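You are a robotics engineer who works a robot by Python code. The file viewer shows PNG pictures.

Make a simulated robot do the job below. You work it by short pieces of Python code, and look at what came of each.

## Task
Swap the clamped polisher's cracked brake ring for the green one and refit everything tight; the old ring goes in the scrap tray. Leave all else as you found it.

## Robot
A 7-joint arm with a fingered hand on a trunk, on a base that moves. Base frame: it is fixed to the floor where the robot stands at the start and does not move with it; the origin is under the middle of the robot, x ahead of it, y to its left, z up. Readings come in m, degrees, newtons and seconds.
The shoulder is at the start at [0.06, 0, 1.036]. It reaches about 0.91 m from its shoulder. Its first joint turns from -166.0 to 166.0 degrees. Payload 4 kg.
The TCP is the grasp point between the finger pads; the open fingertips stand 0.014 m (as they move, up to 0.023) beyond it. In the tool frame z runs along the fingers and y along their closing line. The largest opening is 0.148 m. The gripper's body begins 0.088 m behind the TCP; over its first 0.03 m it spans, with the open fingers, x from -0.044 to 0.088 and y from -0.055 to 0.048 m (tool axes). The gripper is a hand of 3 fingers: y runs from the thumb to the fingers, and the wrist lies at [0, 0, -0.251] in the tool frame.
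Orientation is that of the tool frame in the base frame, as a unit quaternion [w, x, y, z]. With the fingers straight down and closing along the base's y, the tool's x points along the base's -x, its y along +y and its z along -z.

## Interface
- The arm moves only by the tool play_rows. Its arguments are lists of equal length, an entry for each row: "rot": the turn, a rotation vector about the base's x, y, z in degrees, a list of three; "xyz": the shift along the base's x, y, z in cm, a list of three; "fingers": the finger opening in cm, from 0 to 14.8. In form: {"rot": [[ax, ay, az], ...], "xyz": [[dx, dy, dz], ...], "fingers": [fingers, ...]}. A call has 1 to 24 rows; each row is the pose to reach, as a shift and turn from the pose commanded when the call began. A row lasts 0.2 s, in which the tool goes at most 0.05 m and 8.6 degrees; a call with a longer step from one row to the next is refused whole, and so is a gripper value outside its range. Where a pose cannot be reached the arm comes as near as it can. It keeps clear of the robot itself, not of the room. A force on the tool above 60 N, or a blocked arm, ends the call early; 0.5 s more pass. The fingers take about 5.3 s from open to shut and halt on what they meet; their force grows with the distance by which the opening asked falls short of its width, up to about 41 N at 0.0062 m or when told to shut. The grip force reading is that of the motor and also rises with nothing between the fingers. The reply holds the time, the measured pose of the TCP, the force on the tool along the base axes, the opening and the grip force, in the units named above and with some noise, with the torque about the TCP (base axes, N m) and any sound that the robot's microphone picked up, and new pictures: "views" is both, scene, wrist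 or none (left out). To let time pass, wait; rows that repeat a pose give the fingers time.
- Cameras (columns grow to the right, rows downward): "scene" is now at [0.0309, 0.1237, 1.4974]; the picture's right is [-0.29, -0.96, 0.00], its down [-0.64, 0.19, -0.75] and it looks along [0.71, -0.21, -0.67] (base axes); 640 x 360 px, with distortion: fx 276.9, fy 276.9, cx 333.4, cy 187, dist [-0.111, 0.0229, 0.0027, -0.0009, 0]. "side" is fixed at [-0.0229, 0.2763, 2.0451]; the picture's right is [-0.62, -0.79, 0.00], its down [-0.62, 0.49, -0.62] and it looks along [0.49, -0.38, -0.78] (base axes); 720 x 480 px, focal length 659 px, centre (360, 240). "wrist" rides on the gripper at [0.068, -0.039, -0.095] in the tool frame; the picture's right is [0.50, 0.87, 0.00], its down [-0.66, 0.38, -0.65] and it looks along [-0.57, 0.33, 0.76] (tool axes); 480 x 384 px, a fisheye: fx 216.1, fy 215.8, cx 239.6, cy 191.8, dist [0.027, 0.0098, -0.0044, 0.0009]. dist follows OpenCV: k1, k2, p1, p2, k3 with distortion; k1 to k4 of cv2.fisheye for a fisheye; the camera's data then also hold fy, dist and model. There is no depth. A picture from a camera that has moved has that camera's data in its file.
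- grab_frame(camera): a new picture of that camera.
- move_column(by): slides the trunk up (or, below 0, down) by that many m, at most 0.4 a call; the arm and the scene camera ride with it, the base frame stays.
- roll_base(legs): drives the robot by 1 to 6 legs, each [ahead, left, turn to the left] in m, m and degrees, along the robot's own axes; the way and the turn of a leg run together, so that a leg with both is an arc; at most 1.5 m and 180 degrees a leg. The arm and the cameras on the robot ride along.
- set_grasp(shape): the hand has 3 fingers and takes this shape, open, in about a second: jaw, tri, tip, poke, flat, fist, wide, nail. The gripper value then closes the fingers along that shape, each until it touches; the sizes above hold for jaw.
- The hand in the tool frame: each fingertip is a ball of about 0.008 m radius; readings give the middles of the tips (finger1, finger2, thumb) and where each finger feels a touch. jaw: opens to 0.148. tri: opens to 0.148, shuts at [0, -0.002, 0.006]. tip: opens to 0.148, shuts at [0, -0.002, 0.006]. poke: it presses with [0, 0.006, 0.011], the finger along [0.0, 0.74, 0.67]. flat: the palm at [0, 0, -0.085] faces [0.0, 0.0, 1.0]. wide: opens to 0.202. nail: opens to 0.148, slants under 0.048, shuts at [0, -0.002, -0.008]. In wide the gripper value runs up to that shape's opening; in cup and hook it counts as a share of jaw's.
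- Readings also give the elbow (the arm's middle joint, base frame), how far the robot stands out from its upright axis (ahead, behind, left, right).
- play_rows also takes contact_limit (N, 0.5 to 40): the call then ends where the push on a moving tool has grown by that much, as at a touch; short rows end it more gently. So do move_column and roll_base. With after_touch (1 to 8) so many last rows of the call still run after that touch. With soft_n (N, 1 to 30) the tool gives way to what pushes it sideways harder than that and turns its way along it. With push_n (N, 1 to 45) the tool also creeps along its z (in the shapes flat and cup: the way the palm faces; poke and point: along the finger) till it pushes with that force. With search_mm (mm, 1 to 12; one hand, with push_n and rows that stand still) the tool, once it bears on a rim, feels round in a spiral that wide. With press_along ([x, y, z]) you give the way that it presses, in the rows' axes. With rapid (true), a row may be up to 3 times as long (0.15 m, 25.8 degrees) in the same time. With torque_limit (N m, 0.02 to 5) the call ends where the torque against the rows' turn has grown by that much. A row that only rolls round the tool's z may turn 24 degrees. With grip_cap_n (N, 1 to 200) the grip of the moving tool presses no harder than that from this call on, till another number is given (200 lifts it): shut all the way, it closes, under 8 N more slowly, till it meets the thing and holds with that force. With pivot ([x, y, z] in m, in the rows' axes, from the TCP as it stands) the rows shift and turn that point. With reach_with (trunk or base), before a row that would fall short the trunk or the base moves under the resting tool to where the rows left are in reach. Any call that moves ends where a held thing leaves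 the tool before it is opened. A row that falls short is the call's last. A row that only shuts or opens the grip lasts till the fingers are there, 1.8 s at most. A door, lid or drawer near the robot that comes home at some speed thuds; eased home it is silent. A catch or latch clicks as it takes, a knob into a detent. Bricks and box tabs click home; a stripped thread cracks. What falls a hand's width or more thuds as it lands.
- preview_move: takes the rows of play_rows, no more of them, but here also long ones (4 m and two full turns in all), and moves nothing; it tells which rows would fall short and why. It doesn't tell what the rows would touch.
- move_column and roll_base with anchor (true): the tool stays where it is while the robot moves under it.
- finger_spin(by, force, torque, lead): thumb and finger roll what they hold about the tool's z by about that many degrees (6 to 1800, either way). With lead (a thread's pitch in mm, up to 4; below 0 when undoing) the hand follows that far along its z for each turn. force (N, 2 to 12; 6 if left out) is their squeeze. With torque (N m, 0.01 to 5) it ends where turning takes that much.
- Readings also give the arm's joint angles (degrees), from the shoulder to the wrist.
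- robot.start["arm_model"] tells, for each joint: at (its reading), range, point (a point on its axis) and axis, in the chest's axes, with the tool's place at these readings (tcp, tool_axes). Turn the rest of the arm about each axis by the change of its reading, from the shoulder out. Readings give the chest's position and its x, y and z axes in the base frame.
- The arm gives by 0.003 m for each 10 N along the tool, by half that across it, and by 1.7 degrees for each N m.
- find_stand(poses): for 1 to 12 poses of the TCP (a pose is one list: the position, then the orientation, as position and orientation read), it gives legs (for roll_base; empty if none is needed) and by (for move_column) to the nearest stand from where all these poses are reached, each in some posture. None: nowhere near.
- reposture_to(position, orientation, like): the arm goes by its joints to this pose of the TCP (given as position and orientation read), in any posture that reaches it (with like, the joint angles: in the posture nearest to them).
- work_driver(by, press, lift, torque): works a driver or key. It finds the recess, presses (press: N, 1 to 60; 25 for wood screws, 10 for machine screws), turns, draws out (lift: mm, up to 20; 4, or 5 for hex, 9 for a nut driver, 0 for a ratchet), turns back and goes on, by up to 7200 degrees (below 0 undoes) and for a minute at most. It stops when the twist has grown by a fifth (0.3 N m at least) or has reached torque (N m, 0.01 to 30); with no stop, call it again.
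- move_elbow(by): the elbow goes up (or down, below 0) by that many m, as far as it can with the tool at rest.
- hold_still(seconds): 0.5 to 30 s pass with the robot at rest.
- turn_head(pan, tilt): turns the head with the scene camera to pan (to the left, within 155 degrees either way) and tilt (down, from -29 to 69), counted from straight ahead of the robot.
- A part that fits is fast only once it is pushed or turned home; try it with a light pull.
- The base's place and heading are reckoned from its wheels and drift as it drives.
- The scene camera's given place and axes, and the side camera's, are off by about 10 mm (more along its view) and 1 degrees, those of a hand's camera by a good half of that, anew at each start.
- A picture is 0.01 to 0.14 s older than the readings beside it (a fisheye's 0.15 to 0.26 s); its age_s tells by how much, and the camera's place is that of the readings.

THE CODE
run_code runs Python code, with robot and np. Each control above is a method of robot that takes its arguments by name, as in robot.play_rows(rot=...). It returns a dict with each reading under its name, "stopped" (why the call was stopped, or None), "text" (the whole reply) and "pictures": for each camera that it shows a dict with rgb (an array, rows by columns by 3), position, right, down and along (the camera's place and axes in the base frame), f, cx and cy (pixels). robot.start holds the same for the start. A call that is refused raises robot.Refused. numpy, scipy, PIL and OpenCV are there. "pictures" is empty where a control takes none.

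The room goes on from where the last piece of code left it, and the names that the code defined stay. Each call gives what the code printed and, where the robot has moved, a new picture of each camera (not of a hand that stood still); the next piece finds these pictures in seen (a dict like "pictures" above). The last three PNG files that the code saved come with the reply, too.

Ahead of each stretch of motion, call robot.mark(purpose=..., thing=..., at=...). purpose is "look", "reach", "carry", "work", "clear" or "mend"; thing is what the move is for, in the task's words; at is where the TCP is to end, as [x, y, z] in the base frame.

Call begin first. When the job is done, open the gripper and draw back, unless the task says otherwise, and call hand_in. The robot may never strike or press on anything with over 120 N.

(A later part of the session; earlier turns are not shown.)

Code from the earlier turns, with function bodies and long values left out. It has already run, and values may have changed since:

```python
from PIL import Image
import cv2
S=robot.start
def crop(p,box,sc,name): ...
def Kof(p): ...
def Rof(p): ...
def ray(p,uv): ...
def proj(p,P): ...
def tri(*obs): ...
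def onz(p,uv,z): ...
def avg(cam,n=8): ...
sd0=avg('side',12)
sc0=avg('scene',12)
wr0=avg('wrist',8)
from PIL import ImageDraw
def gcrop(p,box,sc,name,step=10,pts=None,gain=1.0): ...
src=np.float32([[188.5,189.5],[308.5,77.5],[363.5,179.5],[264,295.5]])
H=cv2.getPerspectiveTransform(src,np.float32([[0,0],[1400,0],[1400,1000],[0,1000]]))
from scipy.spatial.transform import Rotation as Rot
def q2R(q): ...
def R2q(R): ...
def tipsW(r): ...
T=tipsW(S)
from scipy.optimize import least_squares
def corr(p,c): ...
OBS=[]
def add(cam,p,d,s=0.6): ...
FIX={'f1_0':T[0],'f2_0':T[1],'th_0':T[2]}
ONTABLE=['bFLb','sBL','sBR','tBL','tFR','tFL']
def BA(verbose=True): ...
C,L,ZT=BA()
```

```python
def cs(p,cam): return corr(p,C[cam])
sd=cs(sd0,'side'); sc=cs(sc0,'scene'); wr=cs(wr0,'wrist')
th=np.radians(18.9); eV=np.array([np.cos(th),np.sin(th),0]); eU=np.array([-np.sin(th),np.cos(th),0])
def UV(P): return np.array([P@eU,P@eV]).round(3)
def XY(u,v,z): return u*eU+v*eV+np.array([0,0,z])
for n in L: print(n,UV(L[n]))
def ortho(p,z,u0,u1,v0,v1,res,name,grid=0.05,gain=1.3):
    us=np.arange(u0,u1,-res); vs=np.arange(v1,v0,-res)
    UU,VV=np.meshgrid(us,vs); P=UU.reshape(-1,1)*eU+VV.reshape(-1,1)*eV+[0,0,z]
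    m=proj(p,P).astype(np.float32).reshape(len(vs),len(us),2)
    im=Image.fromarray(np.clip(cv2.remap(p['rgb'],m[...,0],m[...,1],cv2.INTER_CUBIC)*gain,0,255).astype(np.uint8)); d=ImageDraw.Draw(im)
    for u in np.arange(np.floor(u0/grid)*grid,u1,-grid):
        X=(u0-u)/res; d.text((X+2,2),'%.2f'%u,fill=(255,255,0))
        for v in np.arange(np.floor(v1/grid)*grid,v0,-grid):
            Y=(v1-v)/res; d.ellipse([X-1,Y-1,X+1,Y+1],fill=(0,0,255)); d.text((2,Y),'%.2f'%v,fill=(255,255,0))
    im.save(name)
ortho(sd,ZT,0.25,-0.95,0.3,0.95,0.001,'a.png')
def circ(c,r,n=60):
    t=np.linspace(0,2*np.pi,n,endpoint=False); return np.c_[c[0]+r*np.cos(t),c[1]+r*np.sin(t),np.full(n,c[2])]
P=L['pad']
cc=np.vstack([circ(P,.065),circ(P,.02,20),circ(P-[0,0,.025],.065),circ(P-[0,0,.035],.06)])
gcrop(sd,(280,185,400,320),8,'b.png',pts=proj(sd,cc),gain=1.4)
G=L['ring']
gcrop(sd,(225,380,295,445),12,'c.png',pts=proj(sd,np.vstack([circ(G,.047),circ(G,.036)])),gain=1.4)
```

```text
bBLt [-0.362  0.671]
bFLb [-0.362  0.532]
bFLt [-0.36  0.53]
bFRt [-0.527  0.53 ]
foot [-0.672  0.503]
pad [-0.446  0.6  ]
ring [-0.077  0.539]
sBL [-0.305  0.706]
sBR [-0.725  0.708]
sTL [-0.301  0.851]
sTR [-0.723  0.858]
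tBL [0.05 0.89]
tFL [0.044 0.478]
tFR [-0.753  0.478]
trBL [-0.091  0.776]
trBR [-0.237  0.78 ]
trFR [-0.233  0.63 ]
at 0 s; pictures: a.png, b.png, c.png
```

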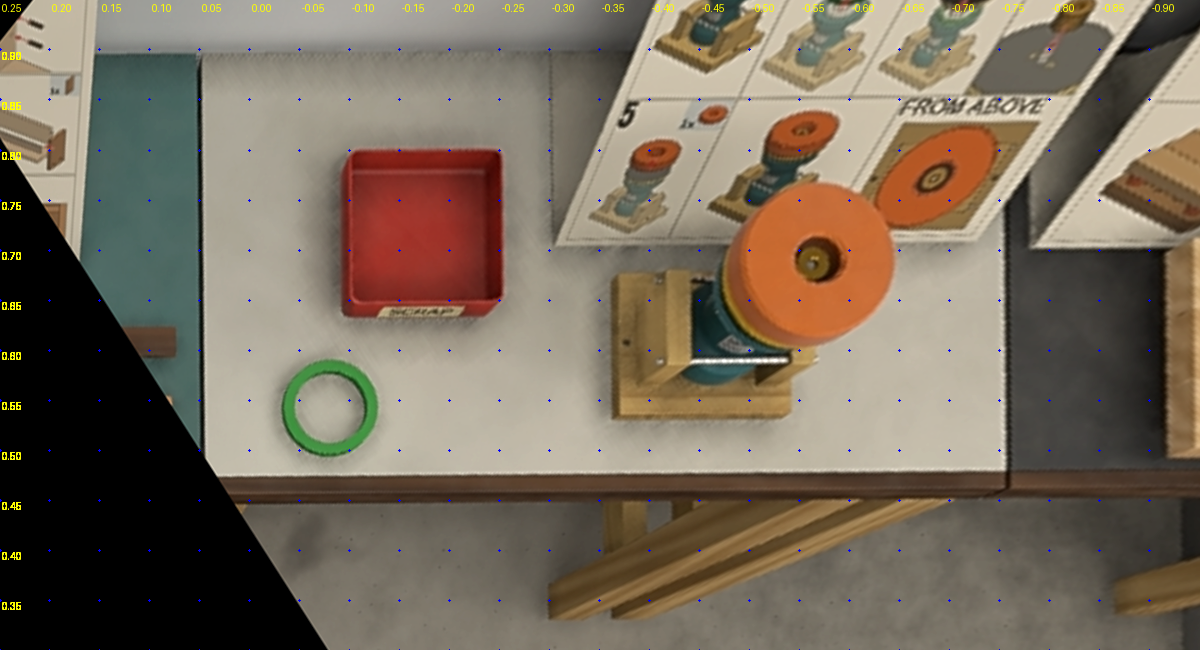

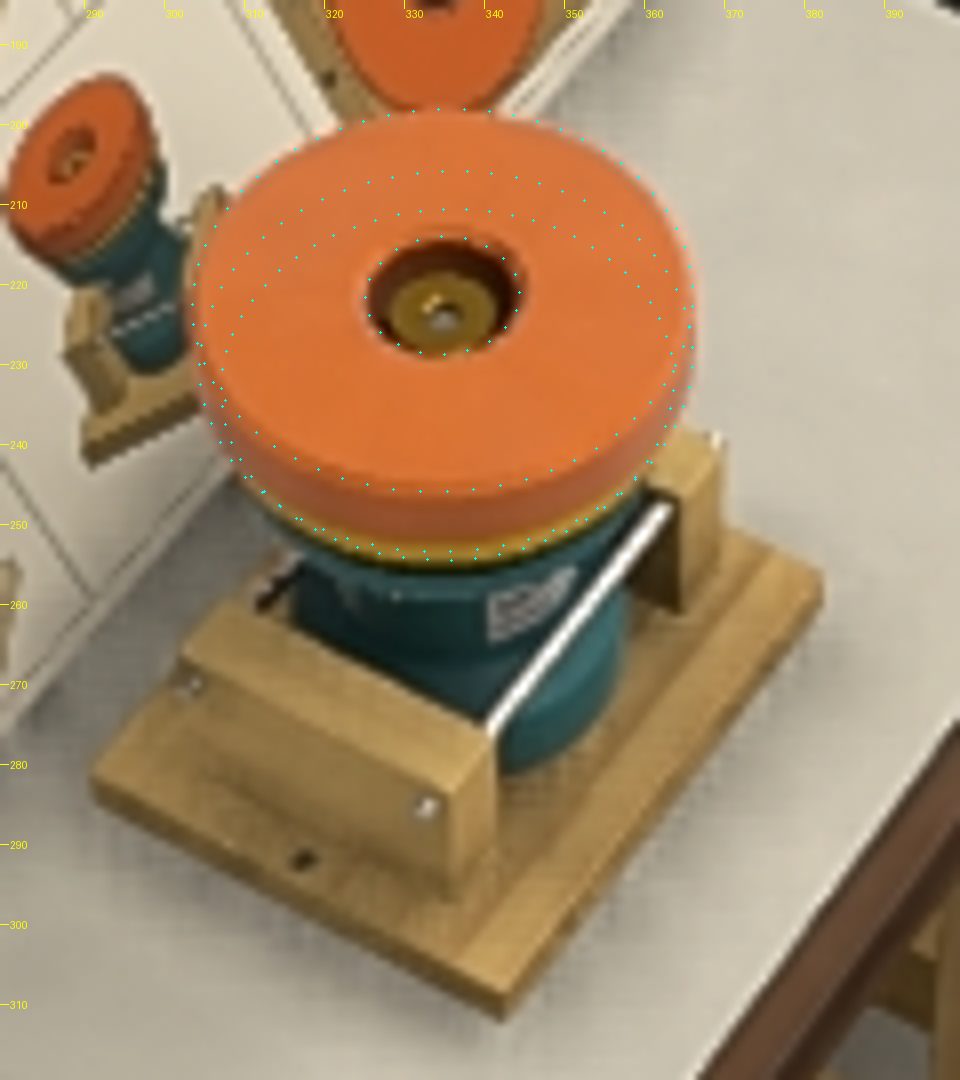

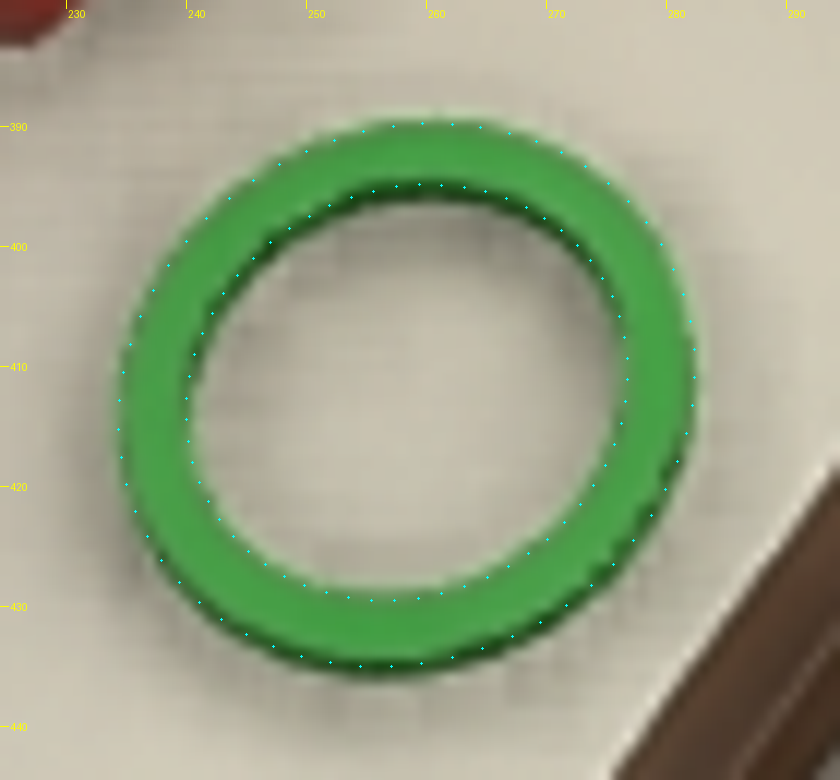

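```python
print('teal corner',UV(onz(wr,(350,184),ZT)))
R0=q2R([0,0,1,0])
def Ry(deg): return Rot.from_euler('z',deg,degrees=True)*R0
poses=[list(XY(u,v,z))+R2q(Ry(18.9)) for u,v,z in [(-.446,.6,1.05),(-.446,.6,.95),(-.65,.59,.82),(-.23,.55,.82),(-.077,.539,.815),(-.162,.705,.83),(-.162,.705,.95)]]
poses=[[float(a) for a in p] for p in poses]
print(robot.find_stand(poses=poses))
gcrop(wr0,(0,0,480,384),2.6,'a.png',step=40,gain=1.3)
```

```text
teal corner [0.047 0.298]
{'stopped': None, 'text': 'legs: [[0.225, -0.15, 0.0]]\nby: 0.0', 'legs': [[0.225, -0.15, 0.0]], 'by': 0.0, 'pictures': {}}
at 0 s; pictures: scene, wrist, side, a.png
```

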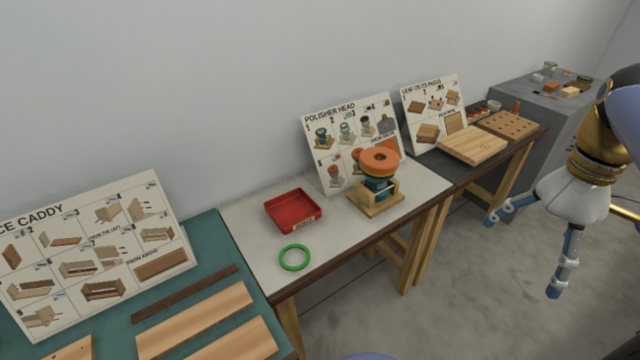

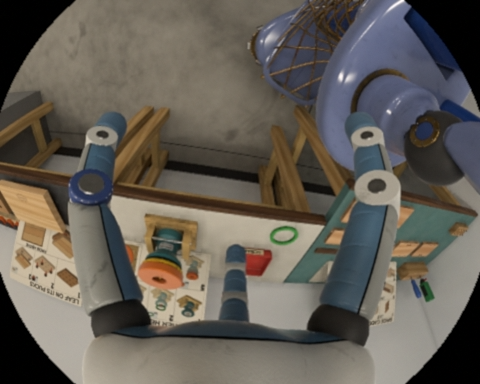

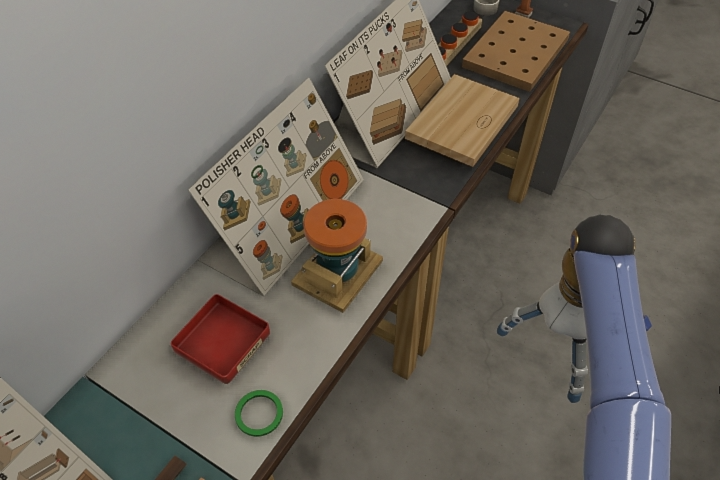

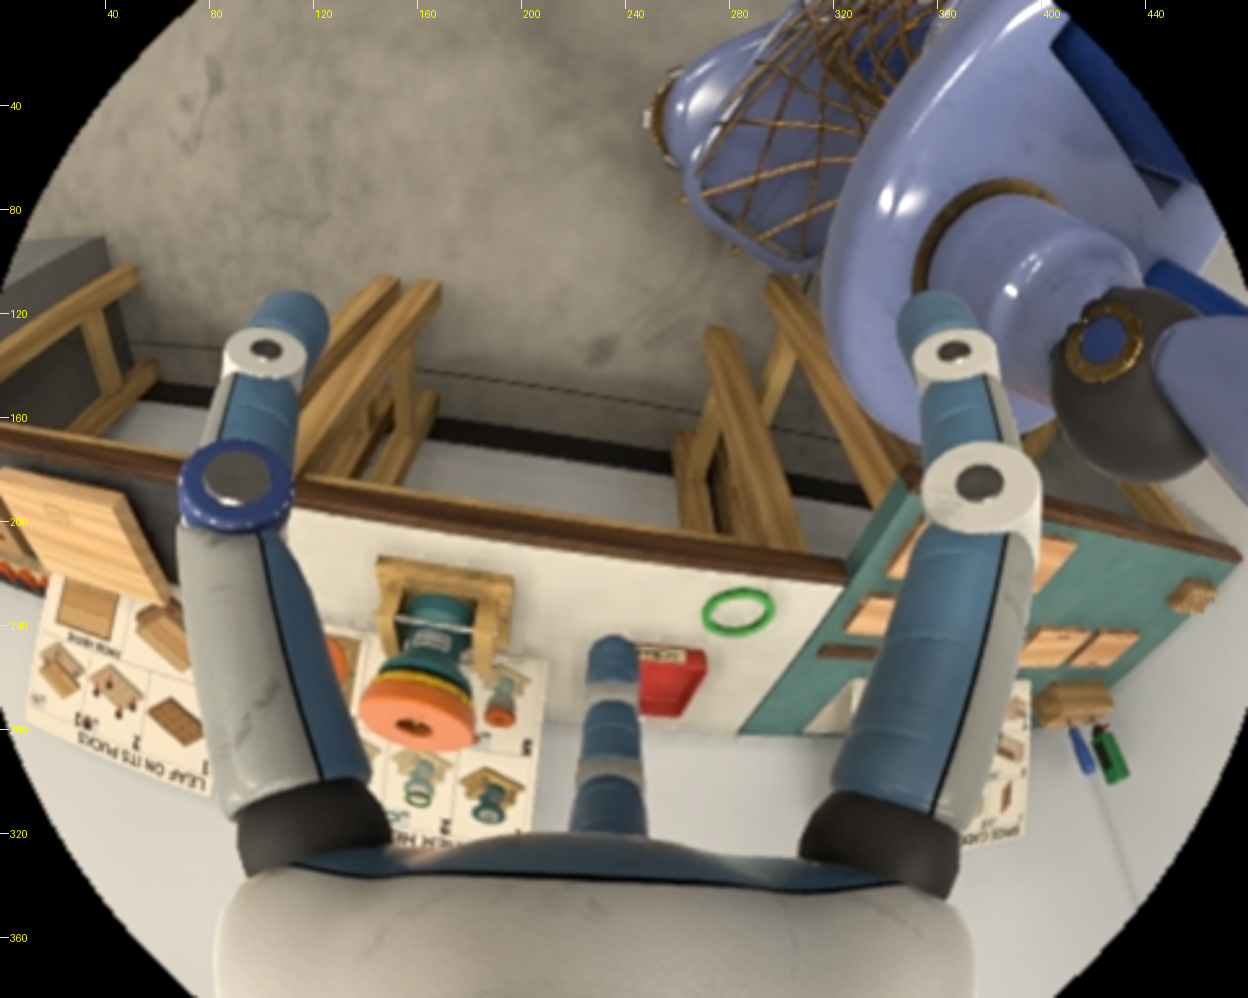

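```python
robot.mark(purpose='reach',thing='polisher foam pad',at=[0.712,-0.2275,0.985])
r=robot.roll_base(legs=[[0.145,-0.322,18.9]])
print(r['text'])
```

```text
time: 2.2
position: [0.4635, -0.483, 1.154]
orientation: [0.0, -0.164, 0.986, 0.001]
ft_force: [0.3, 0.4, -0.7]
torque: [0.03, -0.02, 0.0]
opening: 0.1478
gripper_force: 0.0
shape: jaw
fingertips: [[0.0716, 0.0403, 0.0068], [-0.0705, 0.0409, 0.0062], [0.0003, -0.0825, 0.0058]]
joint angles: [-4.3, -20.3, -49.6, 101.7, -15.3, 91.7, -134.0]
elbow: [0.1758, -0.3382, 1.3581]
trunk travel left (down, up): [-0.471, 0.119]
robot x, y, heading: [0.1937, -0.2938, 19.1]
stands out: [0.275, 0.344, 0.317, 0.357]
chest position: [0.1941, -0.2949, 1.0362]
chest axes: [[0.9455, 0.3257, 0.0003], [-0.3257, 0.9455, 0.0004], [-0.0001, -0.0004, 1.0]]
head pan, tilt: [-16.7, 41.8]
at 2 s; pictures: scene, wrist, side
```

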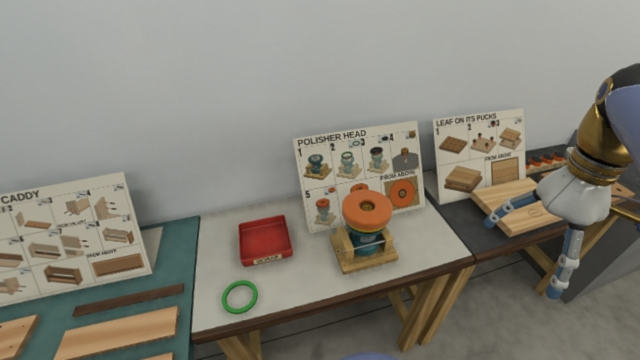

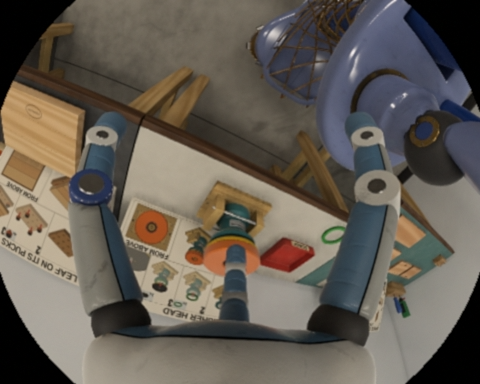

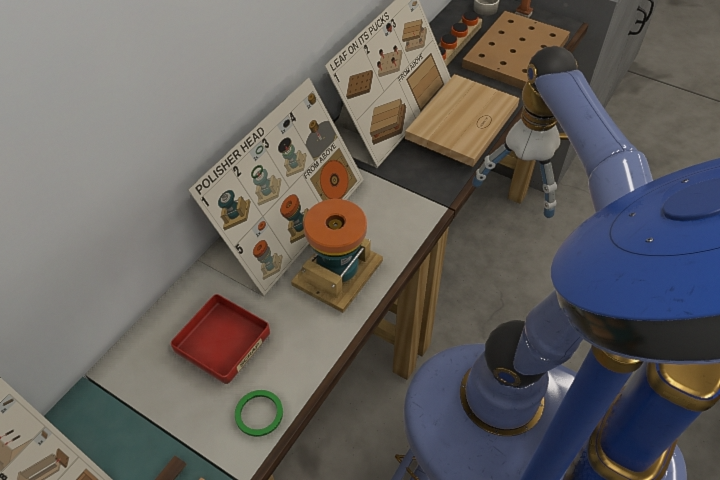

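```python
r1=r
sd1=avg('side',8); sc1=avg('scene',12); wr1=avg('wrist',8)
names=list(L); LP=np.array([L[n] for n in names])
gcrop(sc1,(180,110,490,345),4.5,'a.png',pts=proj(cs(sc1,'scene'),LP),gain=1.2)
gcrop(wr1,(110,95,360,300),5.5,'b.png',pts=proj(cs(wr1,'wrist'),LP),gain=1.2)
gcrop(sd1,(460,120,580,230),8,'c.png',pts=proj(cs(sd1,'side'),tipsW(r1)),gain=1.4)
for n,a,b in zip(names,proj(cs(sc1,'scene'),LP).round(1),proj(cs(wr1,'wrist'),LP).round(1)): print(n,a,b)
print(proj(cs(sd1,'side'),tipsW(r1)), sd1['position'])
```

```text
bBLt [329.9 234.2] [244.1 232.8]
bFLb [343.6 273.4] [269.2 203. ]
bFLt [343.2 270.4] [270.9 207.5]
bFRt [398.  255.7] [217.  183.7]
foot [400.8 349.8] [209.6  79.4]
pad [367.2 205. ] [230.2 261.9]
ring [240.  295.1] [333.1 235.1]
sBL [310.1 232.5] [253.  240.6]
sBR [424.9 205.5] [132.2 194.5]
sTL [292.6 138.1] [232.2 327.9]
sTR [416.5 120.2] [ 98.  292.2]
tBL [200.6 215.3] [294.2 281.3]
tFL [193.4 330.2] [363.5 232.5]
tFR [470.9 253.9] [141.7 125.4]
trBL [239.3 223.7] [288.5 271.4]
trBR [284.3 214.3] [257.9 262.8]
trFR [290.3 247.3] [284.9 245.8]
[[549.47569264 211.35497547]
 [477.85903367 180.41643261]
 [539.7994731  155.34587532]] [-0.0229  0.2763  2.0451]
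at 2 s; pictures: a.png, b.png, c.png
```

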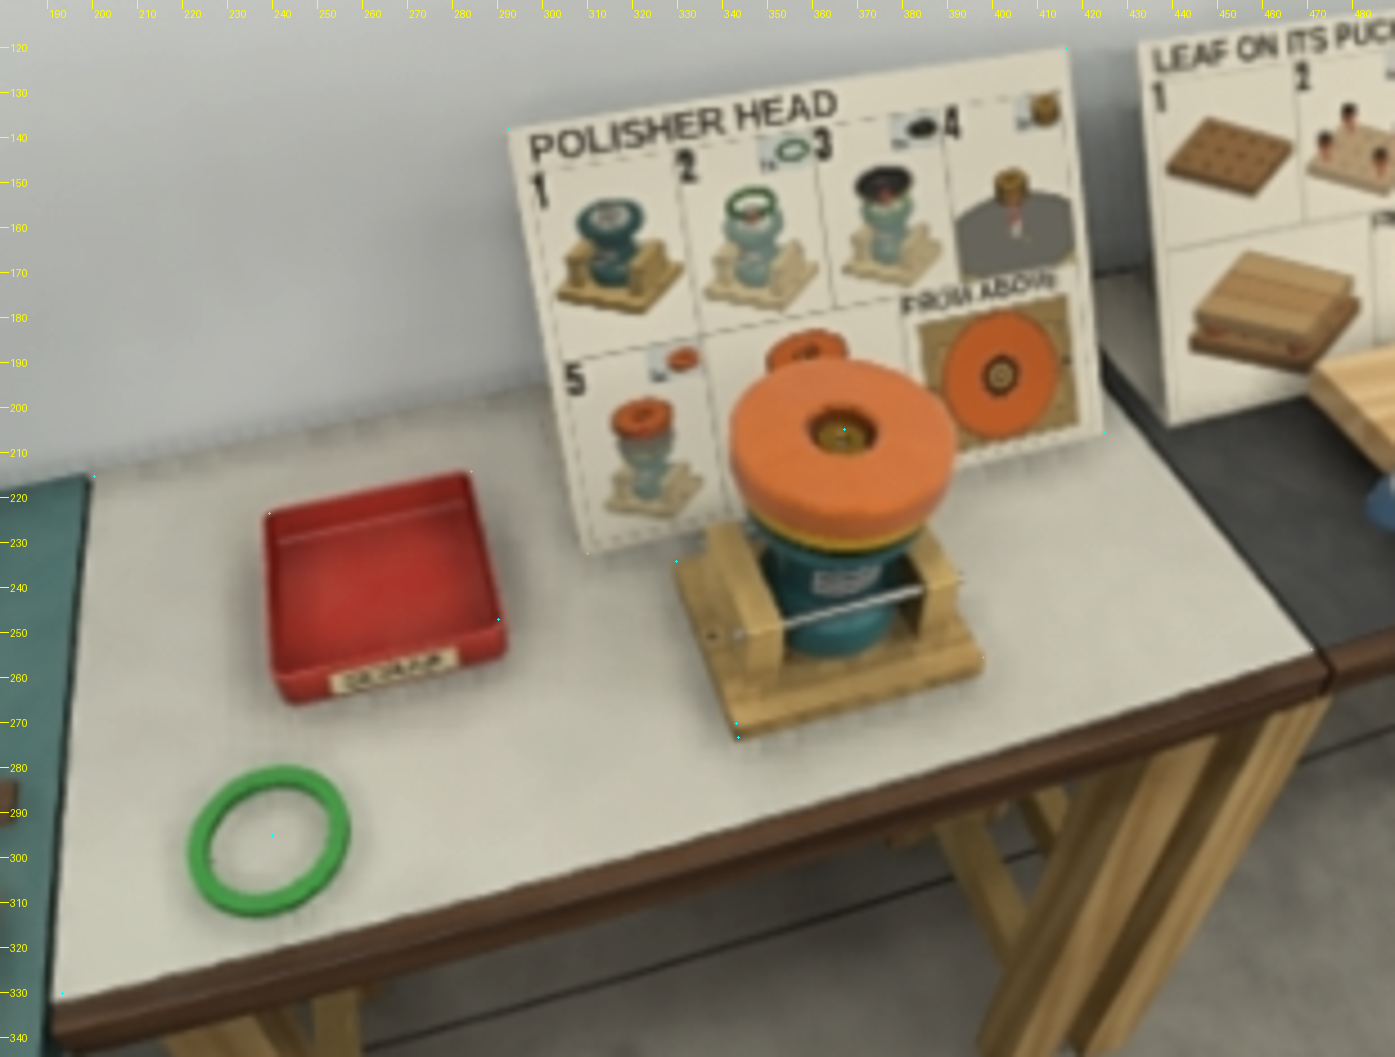

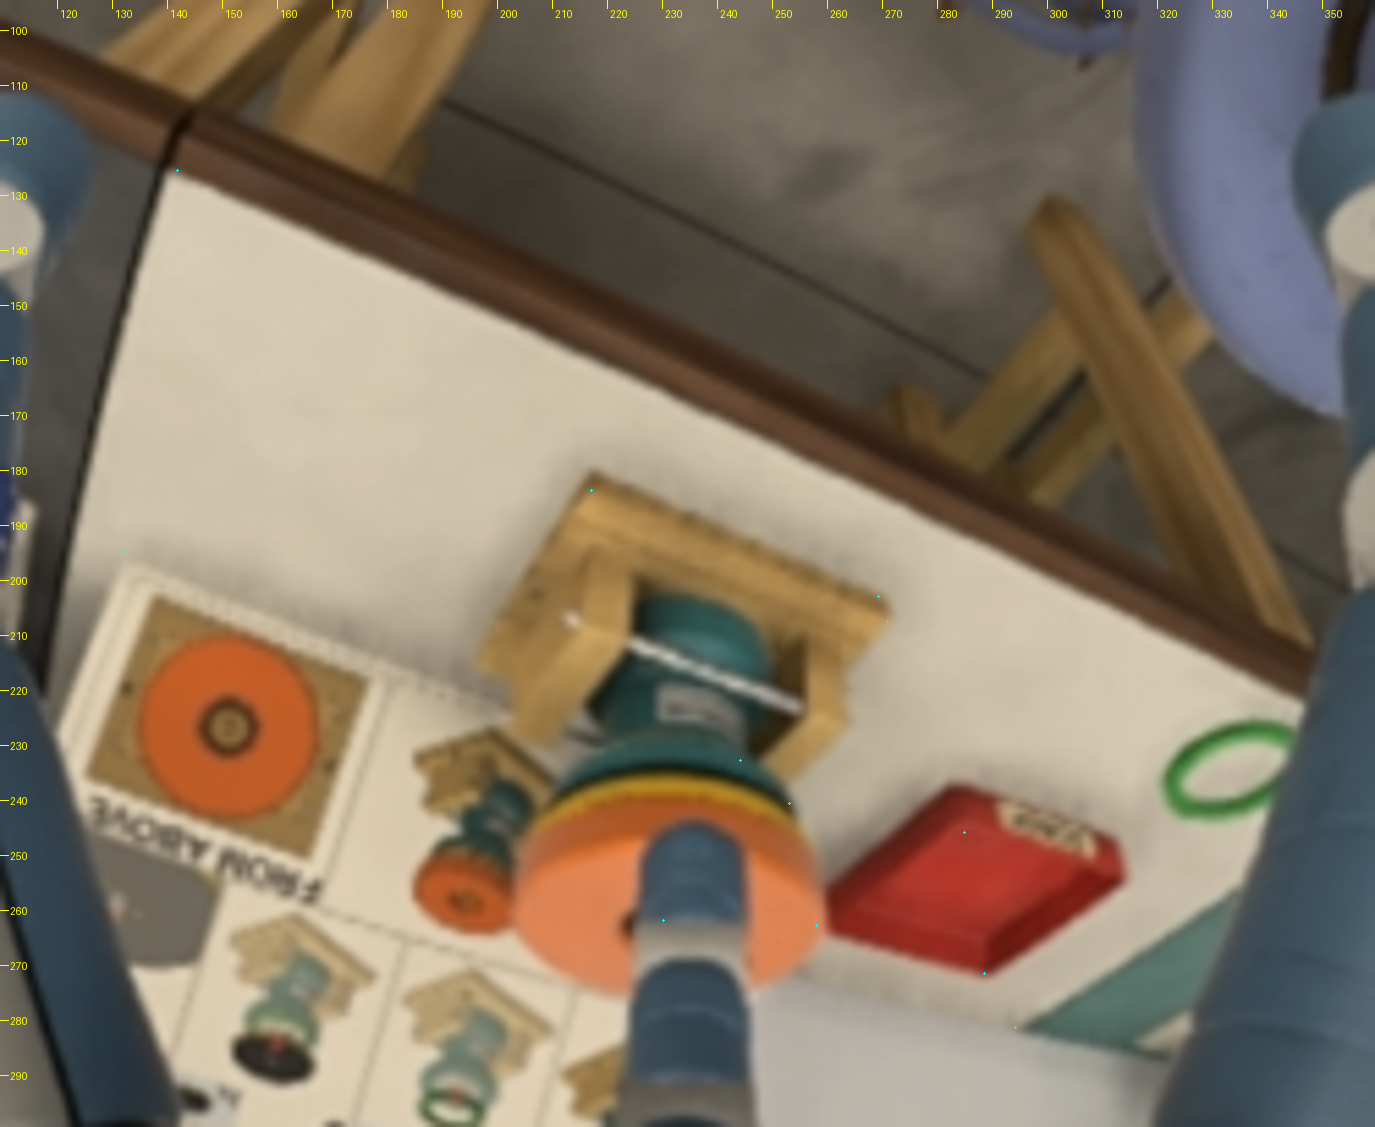

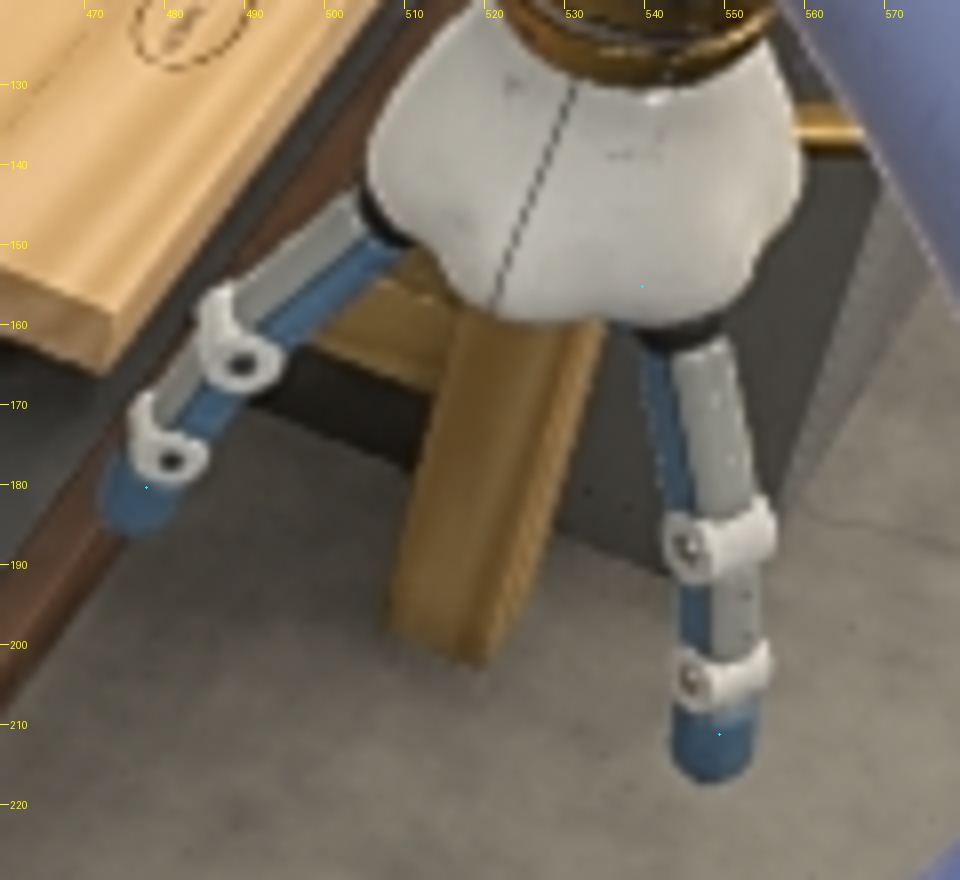

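```python
T1=tipsW(r1); FIX.update({'f1_1':T1[0],'f2_1':T1[1],'th_1':T1[2]})
add('side',sd1,{'f1_1':(548.6,212.2),'f2_1':(476.5,181.6)})
add('scene',sc1,{'f1_1':(552.8,290.7),'f2_1':(488.3,221.7),'pad':(366.8,205.2),'ring':(239.3,295.8),'bFLb':(343.3,274.2),'bFRt':(398.2,255.8),'bBLt':(329.3,234.8),'sTL':(292,137.8),'sTR':(416.8,120),'sBL':(309,233),'sBR':(424.8,205.3),'tBL':(200.4,214.8),'tFR':(471.5,253.8),'tFL':(191,332)})
add('wrist',wr1,{'bFLb':(270.5,203.5),'bFRt':(214.8,183.5),'tFR':(140,125.3),'sBR':(131.5,196.5),'tBL':(295,281.5),'trBL':(288.7,272)},0.8)
OLD=[id(sc0),id(wr0)]
def shift(p,d):
    R=Rot.from_euler('z',d[2]); q=dict(p)
    q['position']=R.apply(p['position'])+[d[0],d[1],0]
    for k in('right','down','along'): q[k]=R.apply(p[k])
    return q
EXTRA=[]
def BA(verbose=True):
    names=sorted({o[2] for o in OBS if o[2] not in FIX})
    x0=[np.zeros(18),[0.81],np.zeros(3)]
    for n in names:
        ob=[(o[1],o[3]) for o in OBS if o[2]==n]
        x0.append(tri(*ob)[0] if len(ob)>1 else onz(*ob[0],0 if n=='foot' else 0.8))
    x0=np.concatenate(x0); ci={'side':0,'scene':6,'wrist':12}
    def f(x):
        r=[]; L={n:x[22+3*i:25+3*i] for i,n in enumerate(names)}; d=x[19:22]
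        for n,P in FIX.items(): L[n]=Rot.from_euler('z',d[2]).apply(P)+[d[0],d[1],0] if n.endswith('_0') else P
        cache={}
        for cam,p,n,uv,s in OBS:
            if id(p) not in cache: cache[id(p)]=corr(shift(p,d) if id(p) in OLD else p,x[ci[cam]:ci[cam]+6])
            r+=list((proj(cache[id(p)],L[n])[0]-uv)/s)
        for c,k in (('side',1),('scene',1),('wrist',.55)):
            r+=list(x[ci[c]:ci[c]+6]/(k*np.array([.007,.007,.012,.013,.013,.013])))
        r+=list(d/[.006,.006,.01])
        for n in ONTABLE: r.append((L[n][2]-x[18])/.002)
        r.append(L['foot'][2]/.002)
        return np.array(r)
    s=least_squares(f,x0,x_scale=0.01,loss='soft_l1')
    x=s.x; L={n:x[22+3*i:25+3*i] for i,n in enumerate(names)}
    C={c:x[i:i+6] for c,i in ci.items()}
    if verbose:
        print('cost',s.cost,'ztable',x[18],np.sqrt(np.linalg.inv(s.jac.T@s.jac)[18,18]),'drift',x[19:22])
        for c in C: print(c,(C[c][:3]*1000).round(1),np.degrees(C[c][3:]).round(2))
        for n in L: print(n,L[n].round(4),UV(L[n]))
    return C,L,x[18]
C,L,ZT=BA()
g=robot.grab_frame(camera='wrist'); print(g.keys(),g['text'])
print(np.array([robot.grab_frame(camera='wrist')['pictures']['wrist']['position'] for _ in range(5)]))
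d=(L['pad']+[0,0,.06]-np.array(r1['position']))*100
print(robot.preview_move(rot=[[0,0,0]],xyz=[d.tolist()],fingers=[14.8])['text'])
```

```text
cost 17.810453114254805 ztable 0.8179003967285199 0.004189503916987804 drift [-0.0007448  -0.00077642  0.00152464]
side [-1.1  3.4  3.8] [ 0.38 -0.21  0.32]
scene [-1.6  1.1  4.6] [ 1.96 -0.35  0.14]
wrist [ 0.9 -1.  -6.6] [-0.02  0.06 -0.11]
bBLt [ 0.7495 -0.1254  0.8299] [-0.361  0.668]
bFLb [ 0.6182 -0.171   0.8179] [-0.362  0.529]
bFLt [ 0.6173 -0.17    0.8347] [-0.361  0.529]
bFRt [ 0.6746 -0.3297  0.8314] [-0.53   0.531]
foot [ 0.6996 -0.4803 -0.    ] [-0.681  0.506]
pad [ 0.7109 -0.2282  0.9963] [-0.446  0.599]
ring [0.5344 0.0996 0.824 ] [-0.079  0.538]
sBL [ 0.7635 -0.0607  0.8184] [-0.305  0.703]
sBR [ 0.9037 -0.4569  0.8189] [-0.725  0.707]
sTL [ 0.8997 -0.0098  1.0831] [-0.301  0.848]
sTR [ 1.0438 -0.4068  1.0793] [-0.723  0.856]
tBL [0.8241 0.3319 0.8177] [0.047 0.887]
tFL [0.4341 0.1941 0.8176] [0.043 0.474]
tFR [ 0.6962 -0.5593  0.817 ] [-0.755  0.478]
trBL [0.7627 0.1634 0.8502] [-0.092  0.774]
trBR [0.8135 0.0269 0.8467] [-0.238  0.778]
trFR [ 0.6712 -0.0177  0.8595] [-0.234  0.629]
dict_keys(['stopped', 'text', 'taken', 'pictures']) taken
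[[ 0.4126 -0.543   1.2491]
 [ 0.4126 -0.543   1.2491]
 [ 0.4126 -0.543   1.2491]
 [ 0.4126 -0.543   1.2491]
 [ 0.4126 -0.543   1.2491]]
every row is in reach
fingertips at the last pose, as now bent (base frame): [[0.63, -0.213, 1.05], [0.764, -0.166, 1.05], [0.737, -0.306, 1.05]]
at 2 s; pictures: scene, wrist, side
```

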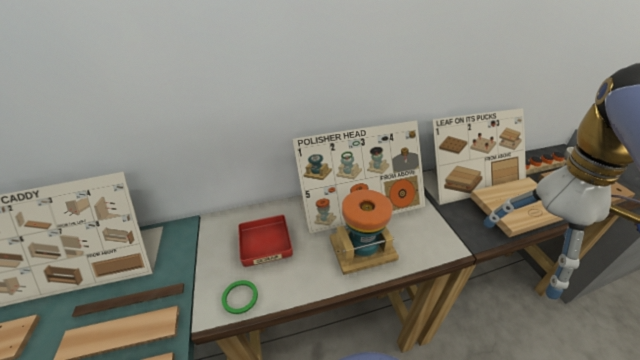

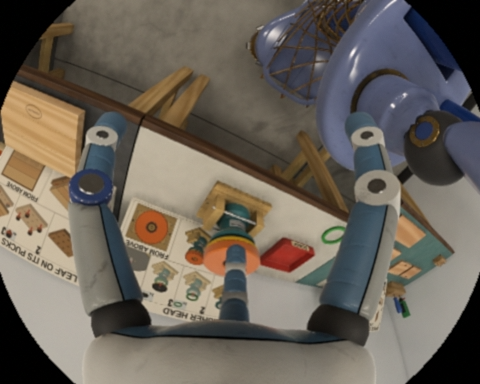

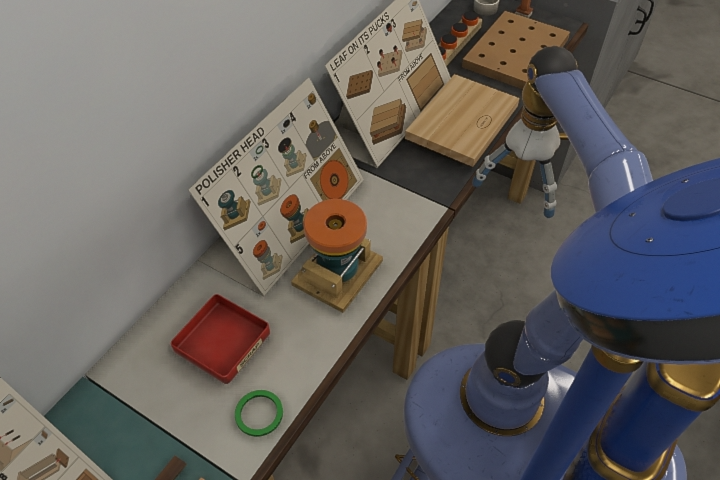

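```python
LOG=[S,r1]
class St: pass
st=St(); st.p=np.array(r1['position'],float); st.R=Ry(19.0); st.f=14.8
def show(r,keys=('stopped','position','ft_force','torque','opening','gripper_force','fingertips','joint angles')):
    t=r['text'].split('\n')
    skip=('elbow','trunk travel','robot x','stands out','chest','head pan')
    print(' | '.join(l for l in t if not l.startswith(skip)))
def play(P,Rs=None,F=None,quiet=False,**kw):
    P=[np.array(p,float) for p in P]; n=len(P)
    Rs=Rs or [st.R]*n; F=F if F is not None else [st.f]*n
    if np.isscalar(F): F=[F]*n
    r=robot.play_rows(rot=[np.degrees((R*st.R.inv()).as_rotvec()).round(4).tolist() for R in Rs],xyz=[((p-st.p)*100).round(4).tolist() for p in P],fingers=[float(f) for f in F],**kw)
    st.f=F[-1]; LOG.append(r)
    if r['stopped'] or 'push_n' in kw or 'soft_n' in kw:
        st.p=np.array(r['position']); st.R=Rs[-1] if (Rs[-1]*st.R.inv()).magnitude()<1e-6 and 'soft_n' not in kw else q2R(r['orientation'])
    else: st.p=P[-1]; st.R=Rs[-1]
    if not quiet: show(r)
    return r
def path(wps,step=0.04,rad=0.04,nmin=2):
    W=[st.p]+[np.array(w,float) for w in wps]; pts=[W[0]]
    for i in range(1,len(W)-1):
        a,b,c=W[i-1:i+2]; la=np.linalg.norm(b-a); lc=np.linalg.norm(c-b)
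        A=b+(a-b)*min(rad/la,.5); Cc=b+(c-b)*min(rad/lc,.5)
        for t in np.linspace(0,1,12): pts.append((1-t)**2*A+2*t*(1-t)*b+t*t*Cc)
    pts.append(W[-1]); pts=np.array(pts); s=np.r_[0,np.cumsum(np.linalg.norm(np.diff(pts,axis=0),axis=1))]
    n=min(24,max(nmin,int(np.ceil(s[-1]*1.35/step))))
    t=np.arange(1,n+1)/n; a=.25; e=np.where(t<a,t*t/(2*a),np.where(t>1-a,1-a-(1-t)**2/(2*a),t-a/2))/(1-a)
    return [np.array([np.interp(x*s[-1],s,pts[:,k]) for k in range(3)]) for x in e],e
def go(*wps,R=None,f=None,step=0.04,rad=0.04,hold=0,**kw):
    dv=(R*st.R.inv()).as_rotvec() if R is not None else np.zeros(3)
    P,e=path(wps,step,rad,nmin=max(2,int(np.ceil(np.degrees(np.linalg.norm(dv))*1.35/8))))
    Rs=[Rot.from_rotvec(dv*x)*st.R for x in e]
    P+= [P[-1]]*hold; Rs+=[Rs[-1]]*hold
    return play(P,Rs,st.f if f is None else f,**kw)
PAD=L['pad'].copy()
robot.mark(purpose='reach',thing='polisher foam pad',at=(PAD+[0,0,-.006]).tolist())
r=go(PAD+[-.02,-.02,.085],PAD+[0,0,.05],views='wrist')
r2=r
wr2=avg('wrist',6); sd2=avg('side',6); sc2=avg('scene',6)
cc=np.vstack([circ(PAD,.065),circ(PAD,.02,20)])
gcrop(wr2,(80,20,400,300),4,'a.png',pts=proj(cs(wr2,'wrist'),cc),gain=1.2)
```

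```text
time: 5.2 | position: [0.7098, -0.2283, 1.0449] | orientation: [-0.001, -0.164, 0.986, 0.0] | ft_force: [1.0, 0.1, 1.2] | torque: [0.01, -0.03, 0.0] | opening: 0.1478 | gripper_force: 0.0 | shape: jaw | fingertips: [[0.0716, 0.0403, 0.0068], [-0.0705, 0.0409, 0.0062], [0.0003, -0.0825, 0.0058]] | joint angles: [-12.6, 21.0, -34.2, 86.6, 12.0, 76.2, -112.7] | joints allow a turn about the tool's z of: [320.0, -60.0]
at 5 s; pictures: scene, wrist, side, a.png
```

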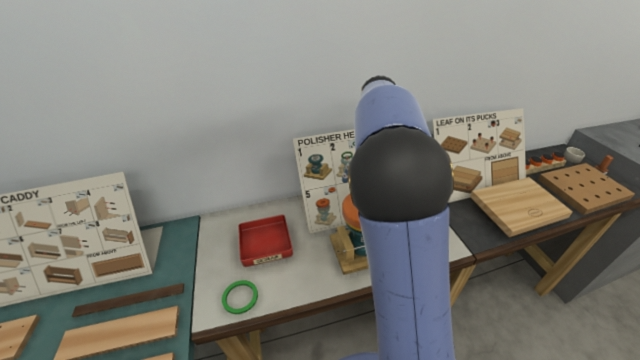

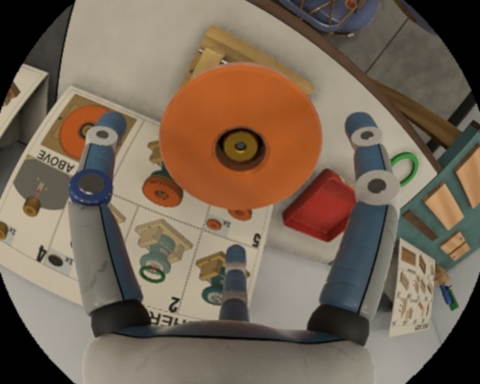

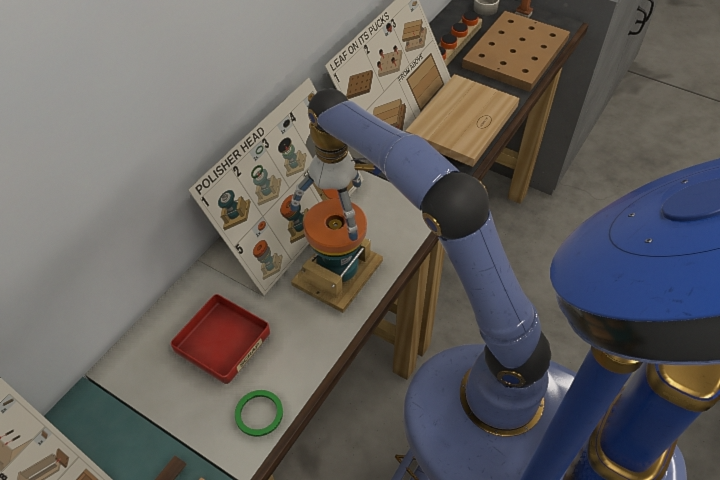

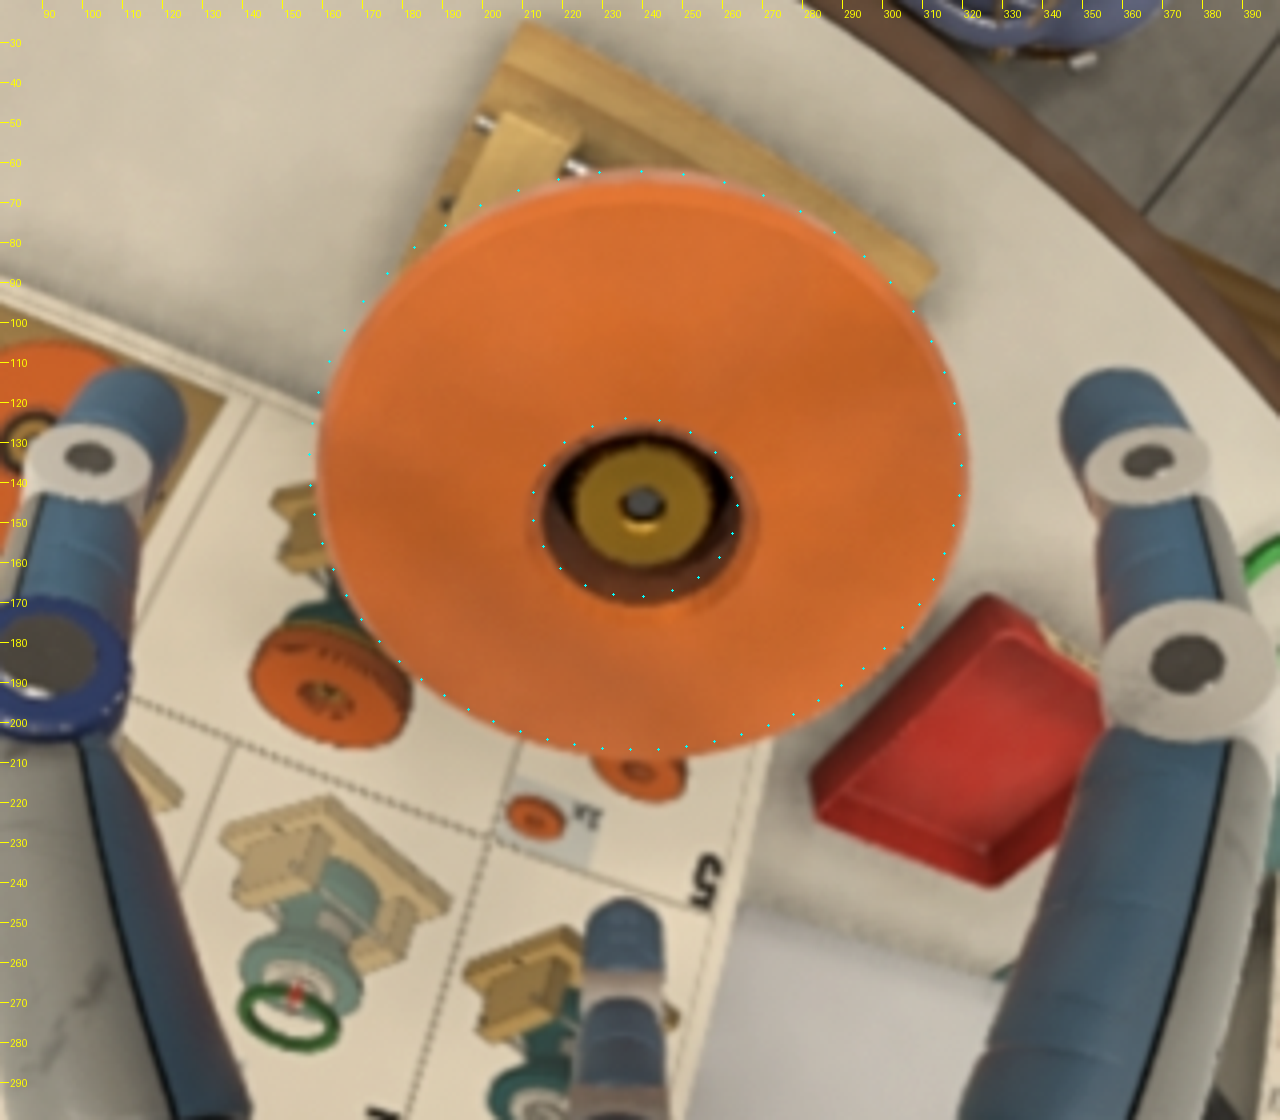

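```python
T2=tipsW(r2); FIX.update({'f1_2':T2[0],'f2_2':T2[1],'th_2':T2[2]})
add('wrist',wr2,{'pad':(240.3,149.6),'nut':(240,146.2),'bFLt':(314,87.3),'trBR':(281.6,214.5),'trBL':(328,241.5),'trFR':(326.5,167.5)},0.8)
add('side',sd0,{'nut':(334.8,223.3)}); add('scene',sc1,{'nut':(366.7,206.5)})
C,L,ZT=BA()
def rect(p,TL,TR,BL,name,W=1400,H=1000,gain=1.2):
    a,b=np.meshgrid(np.linspace(0,1,W),np.linspace(0,1,H)); P=TL+a.reshape(-1,1)*(TR-TL)+b.reshape(-1,1)*(BL-TL)
    m=proj(p,P).astype(np.float32).reshape(H,W,2)
    Image.fromarray(np.clip(cv2.remap(p['rgb'],m[...,0],m[...,1],cv2.INTER_CUBIC)*gain,0,255).astype(np.uint8)).save(name)
rect(cs(wr2,'wrist'),L['sTL'],L['sTR'],L['sBL'],'a.png')
gcrop(sd2,(280,140,400,280),8,'b.png',pts=proj(cs(sd2,'side'),T2),gain=1.4)
```

```text
cost 37.5598806279343 ztable 0.8171711800962499 0.0035411832054134573 drift [-0.00170271 -0.00097852  0.0018883 ]
side [-0.4  3.7  1.4] [ 0.37 -0.27  0.23]
scene [-2.1  1.   3.5] [ 1.93 -0.4   0.07]
wrist [ 0.7 -1.2 -7. ] [-0.06  0.12 -0.16]
bBLt [ 0.7496 -0.1244  0.8288] [-0.36   0.669]
bFLb [ 0.6179 -0.1701  0.8172] [-0.361  0.53 ]
bFLt [ 0.6178 -0.1689  0.8337] [-0.36  0.53]
bFRt [ 0.6747 -0.3291  0.8308] [-0.53   0.532]
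foot [ 0.699  -0.4791  0.    ] [-0.68   0.506]
nut [ 0.7105 -0.2265  0.9915] [-0.444  0.599]
pad [ 0.7102 -0.2266  0.997 ] [-0.444  0.599]
ring [0.5335 0.1008 0.8233] [-0.077  0.537]
sBL [ 0.7633 -0.0594  0.8177] [-0.303  0.703]
sBR [ 0.9045 -0.4561  0.8181] [-0.725  0.708]
sTL [ 0.9    -0.0081  1.0825] [-0.299  0.849]
sTR [ 1.0452 -0.4057  1.0786] [-0.722  0.857]
tBL [0.8232 0.334  0.817 ] [0.049 0.887]
tFL [0.4329 0.1953 0.8169] [0.045 0.473]
tFR [ 0.6968 -0.559   0.8162] [-0.755  0.478]
trBL [0.762  0.1652 0.8502] [-0.091  0.774]
trBR [0.8136 0.0281 0.8439] [-0.237  0.779]
trFR [ 0.6803 -0.0206  0.8423] [-0.24   0.637]
at 5 s; pictures: a.png, b.png
```

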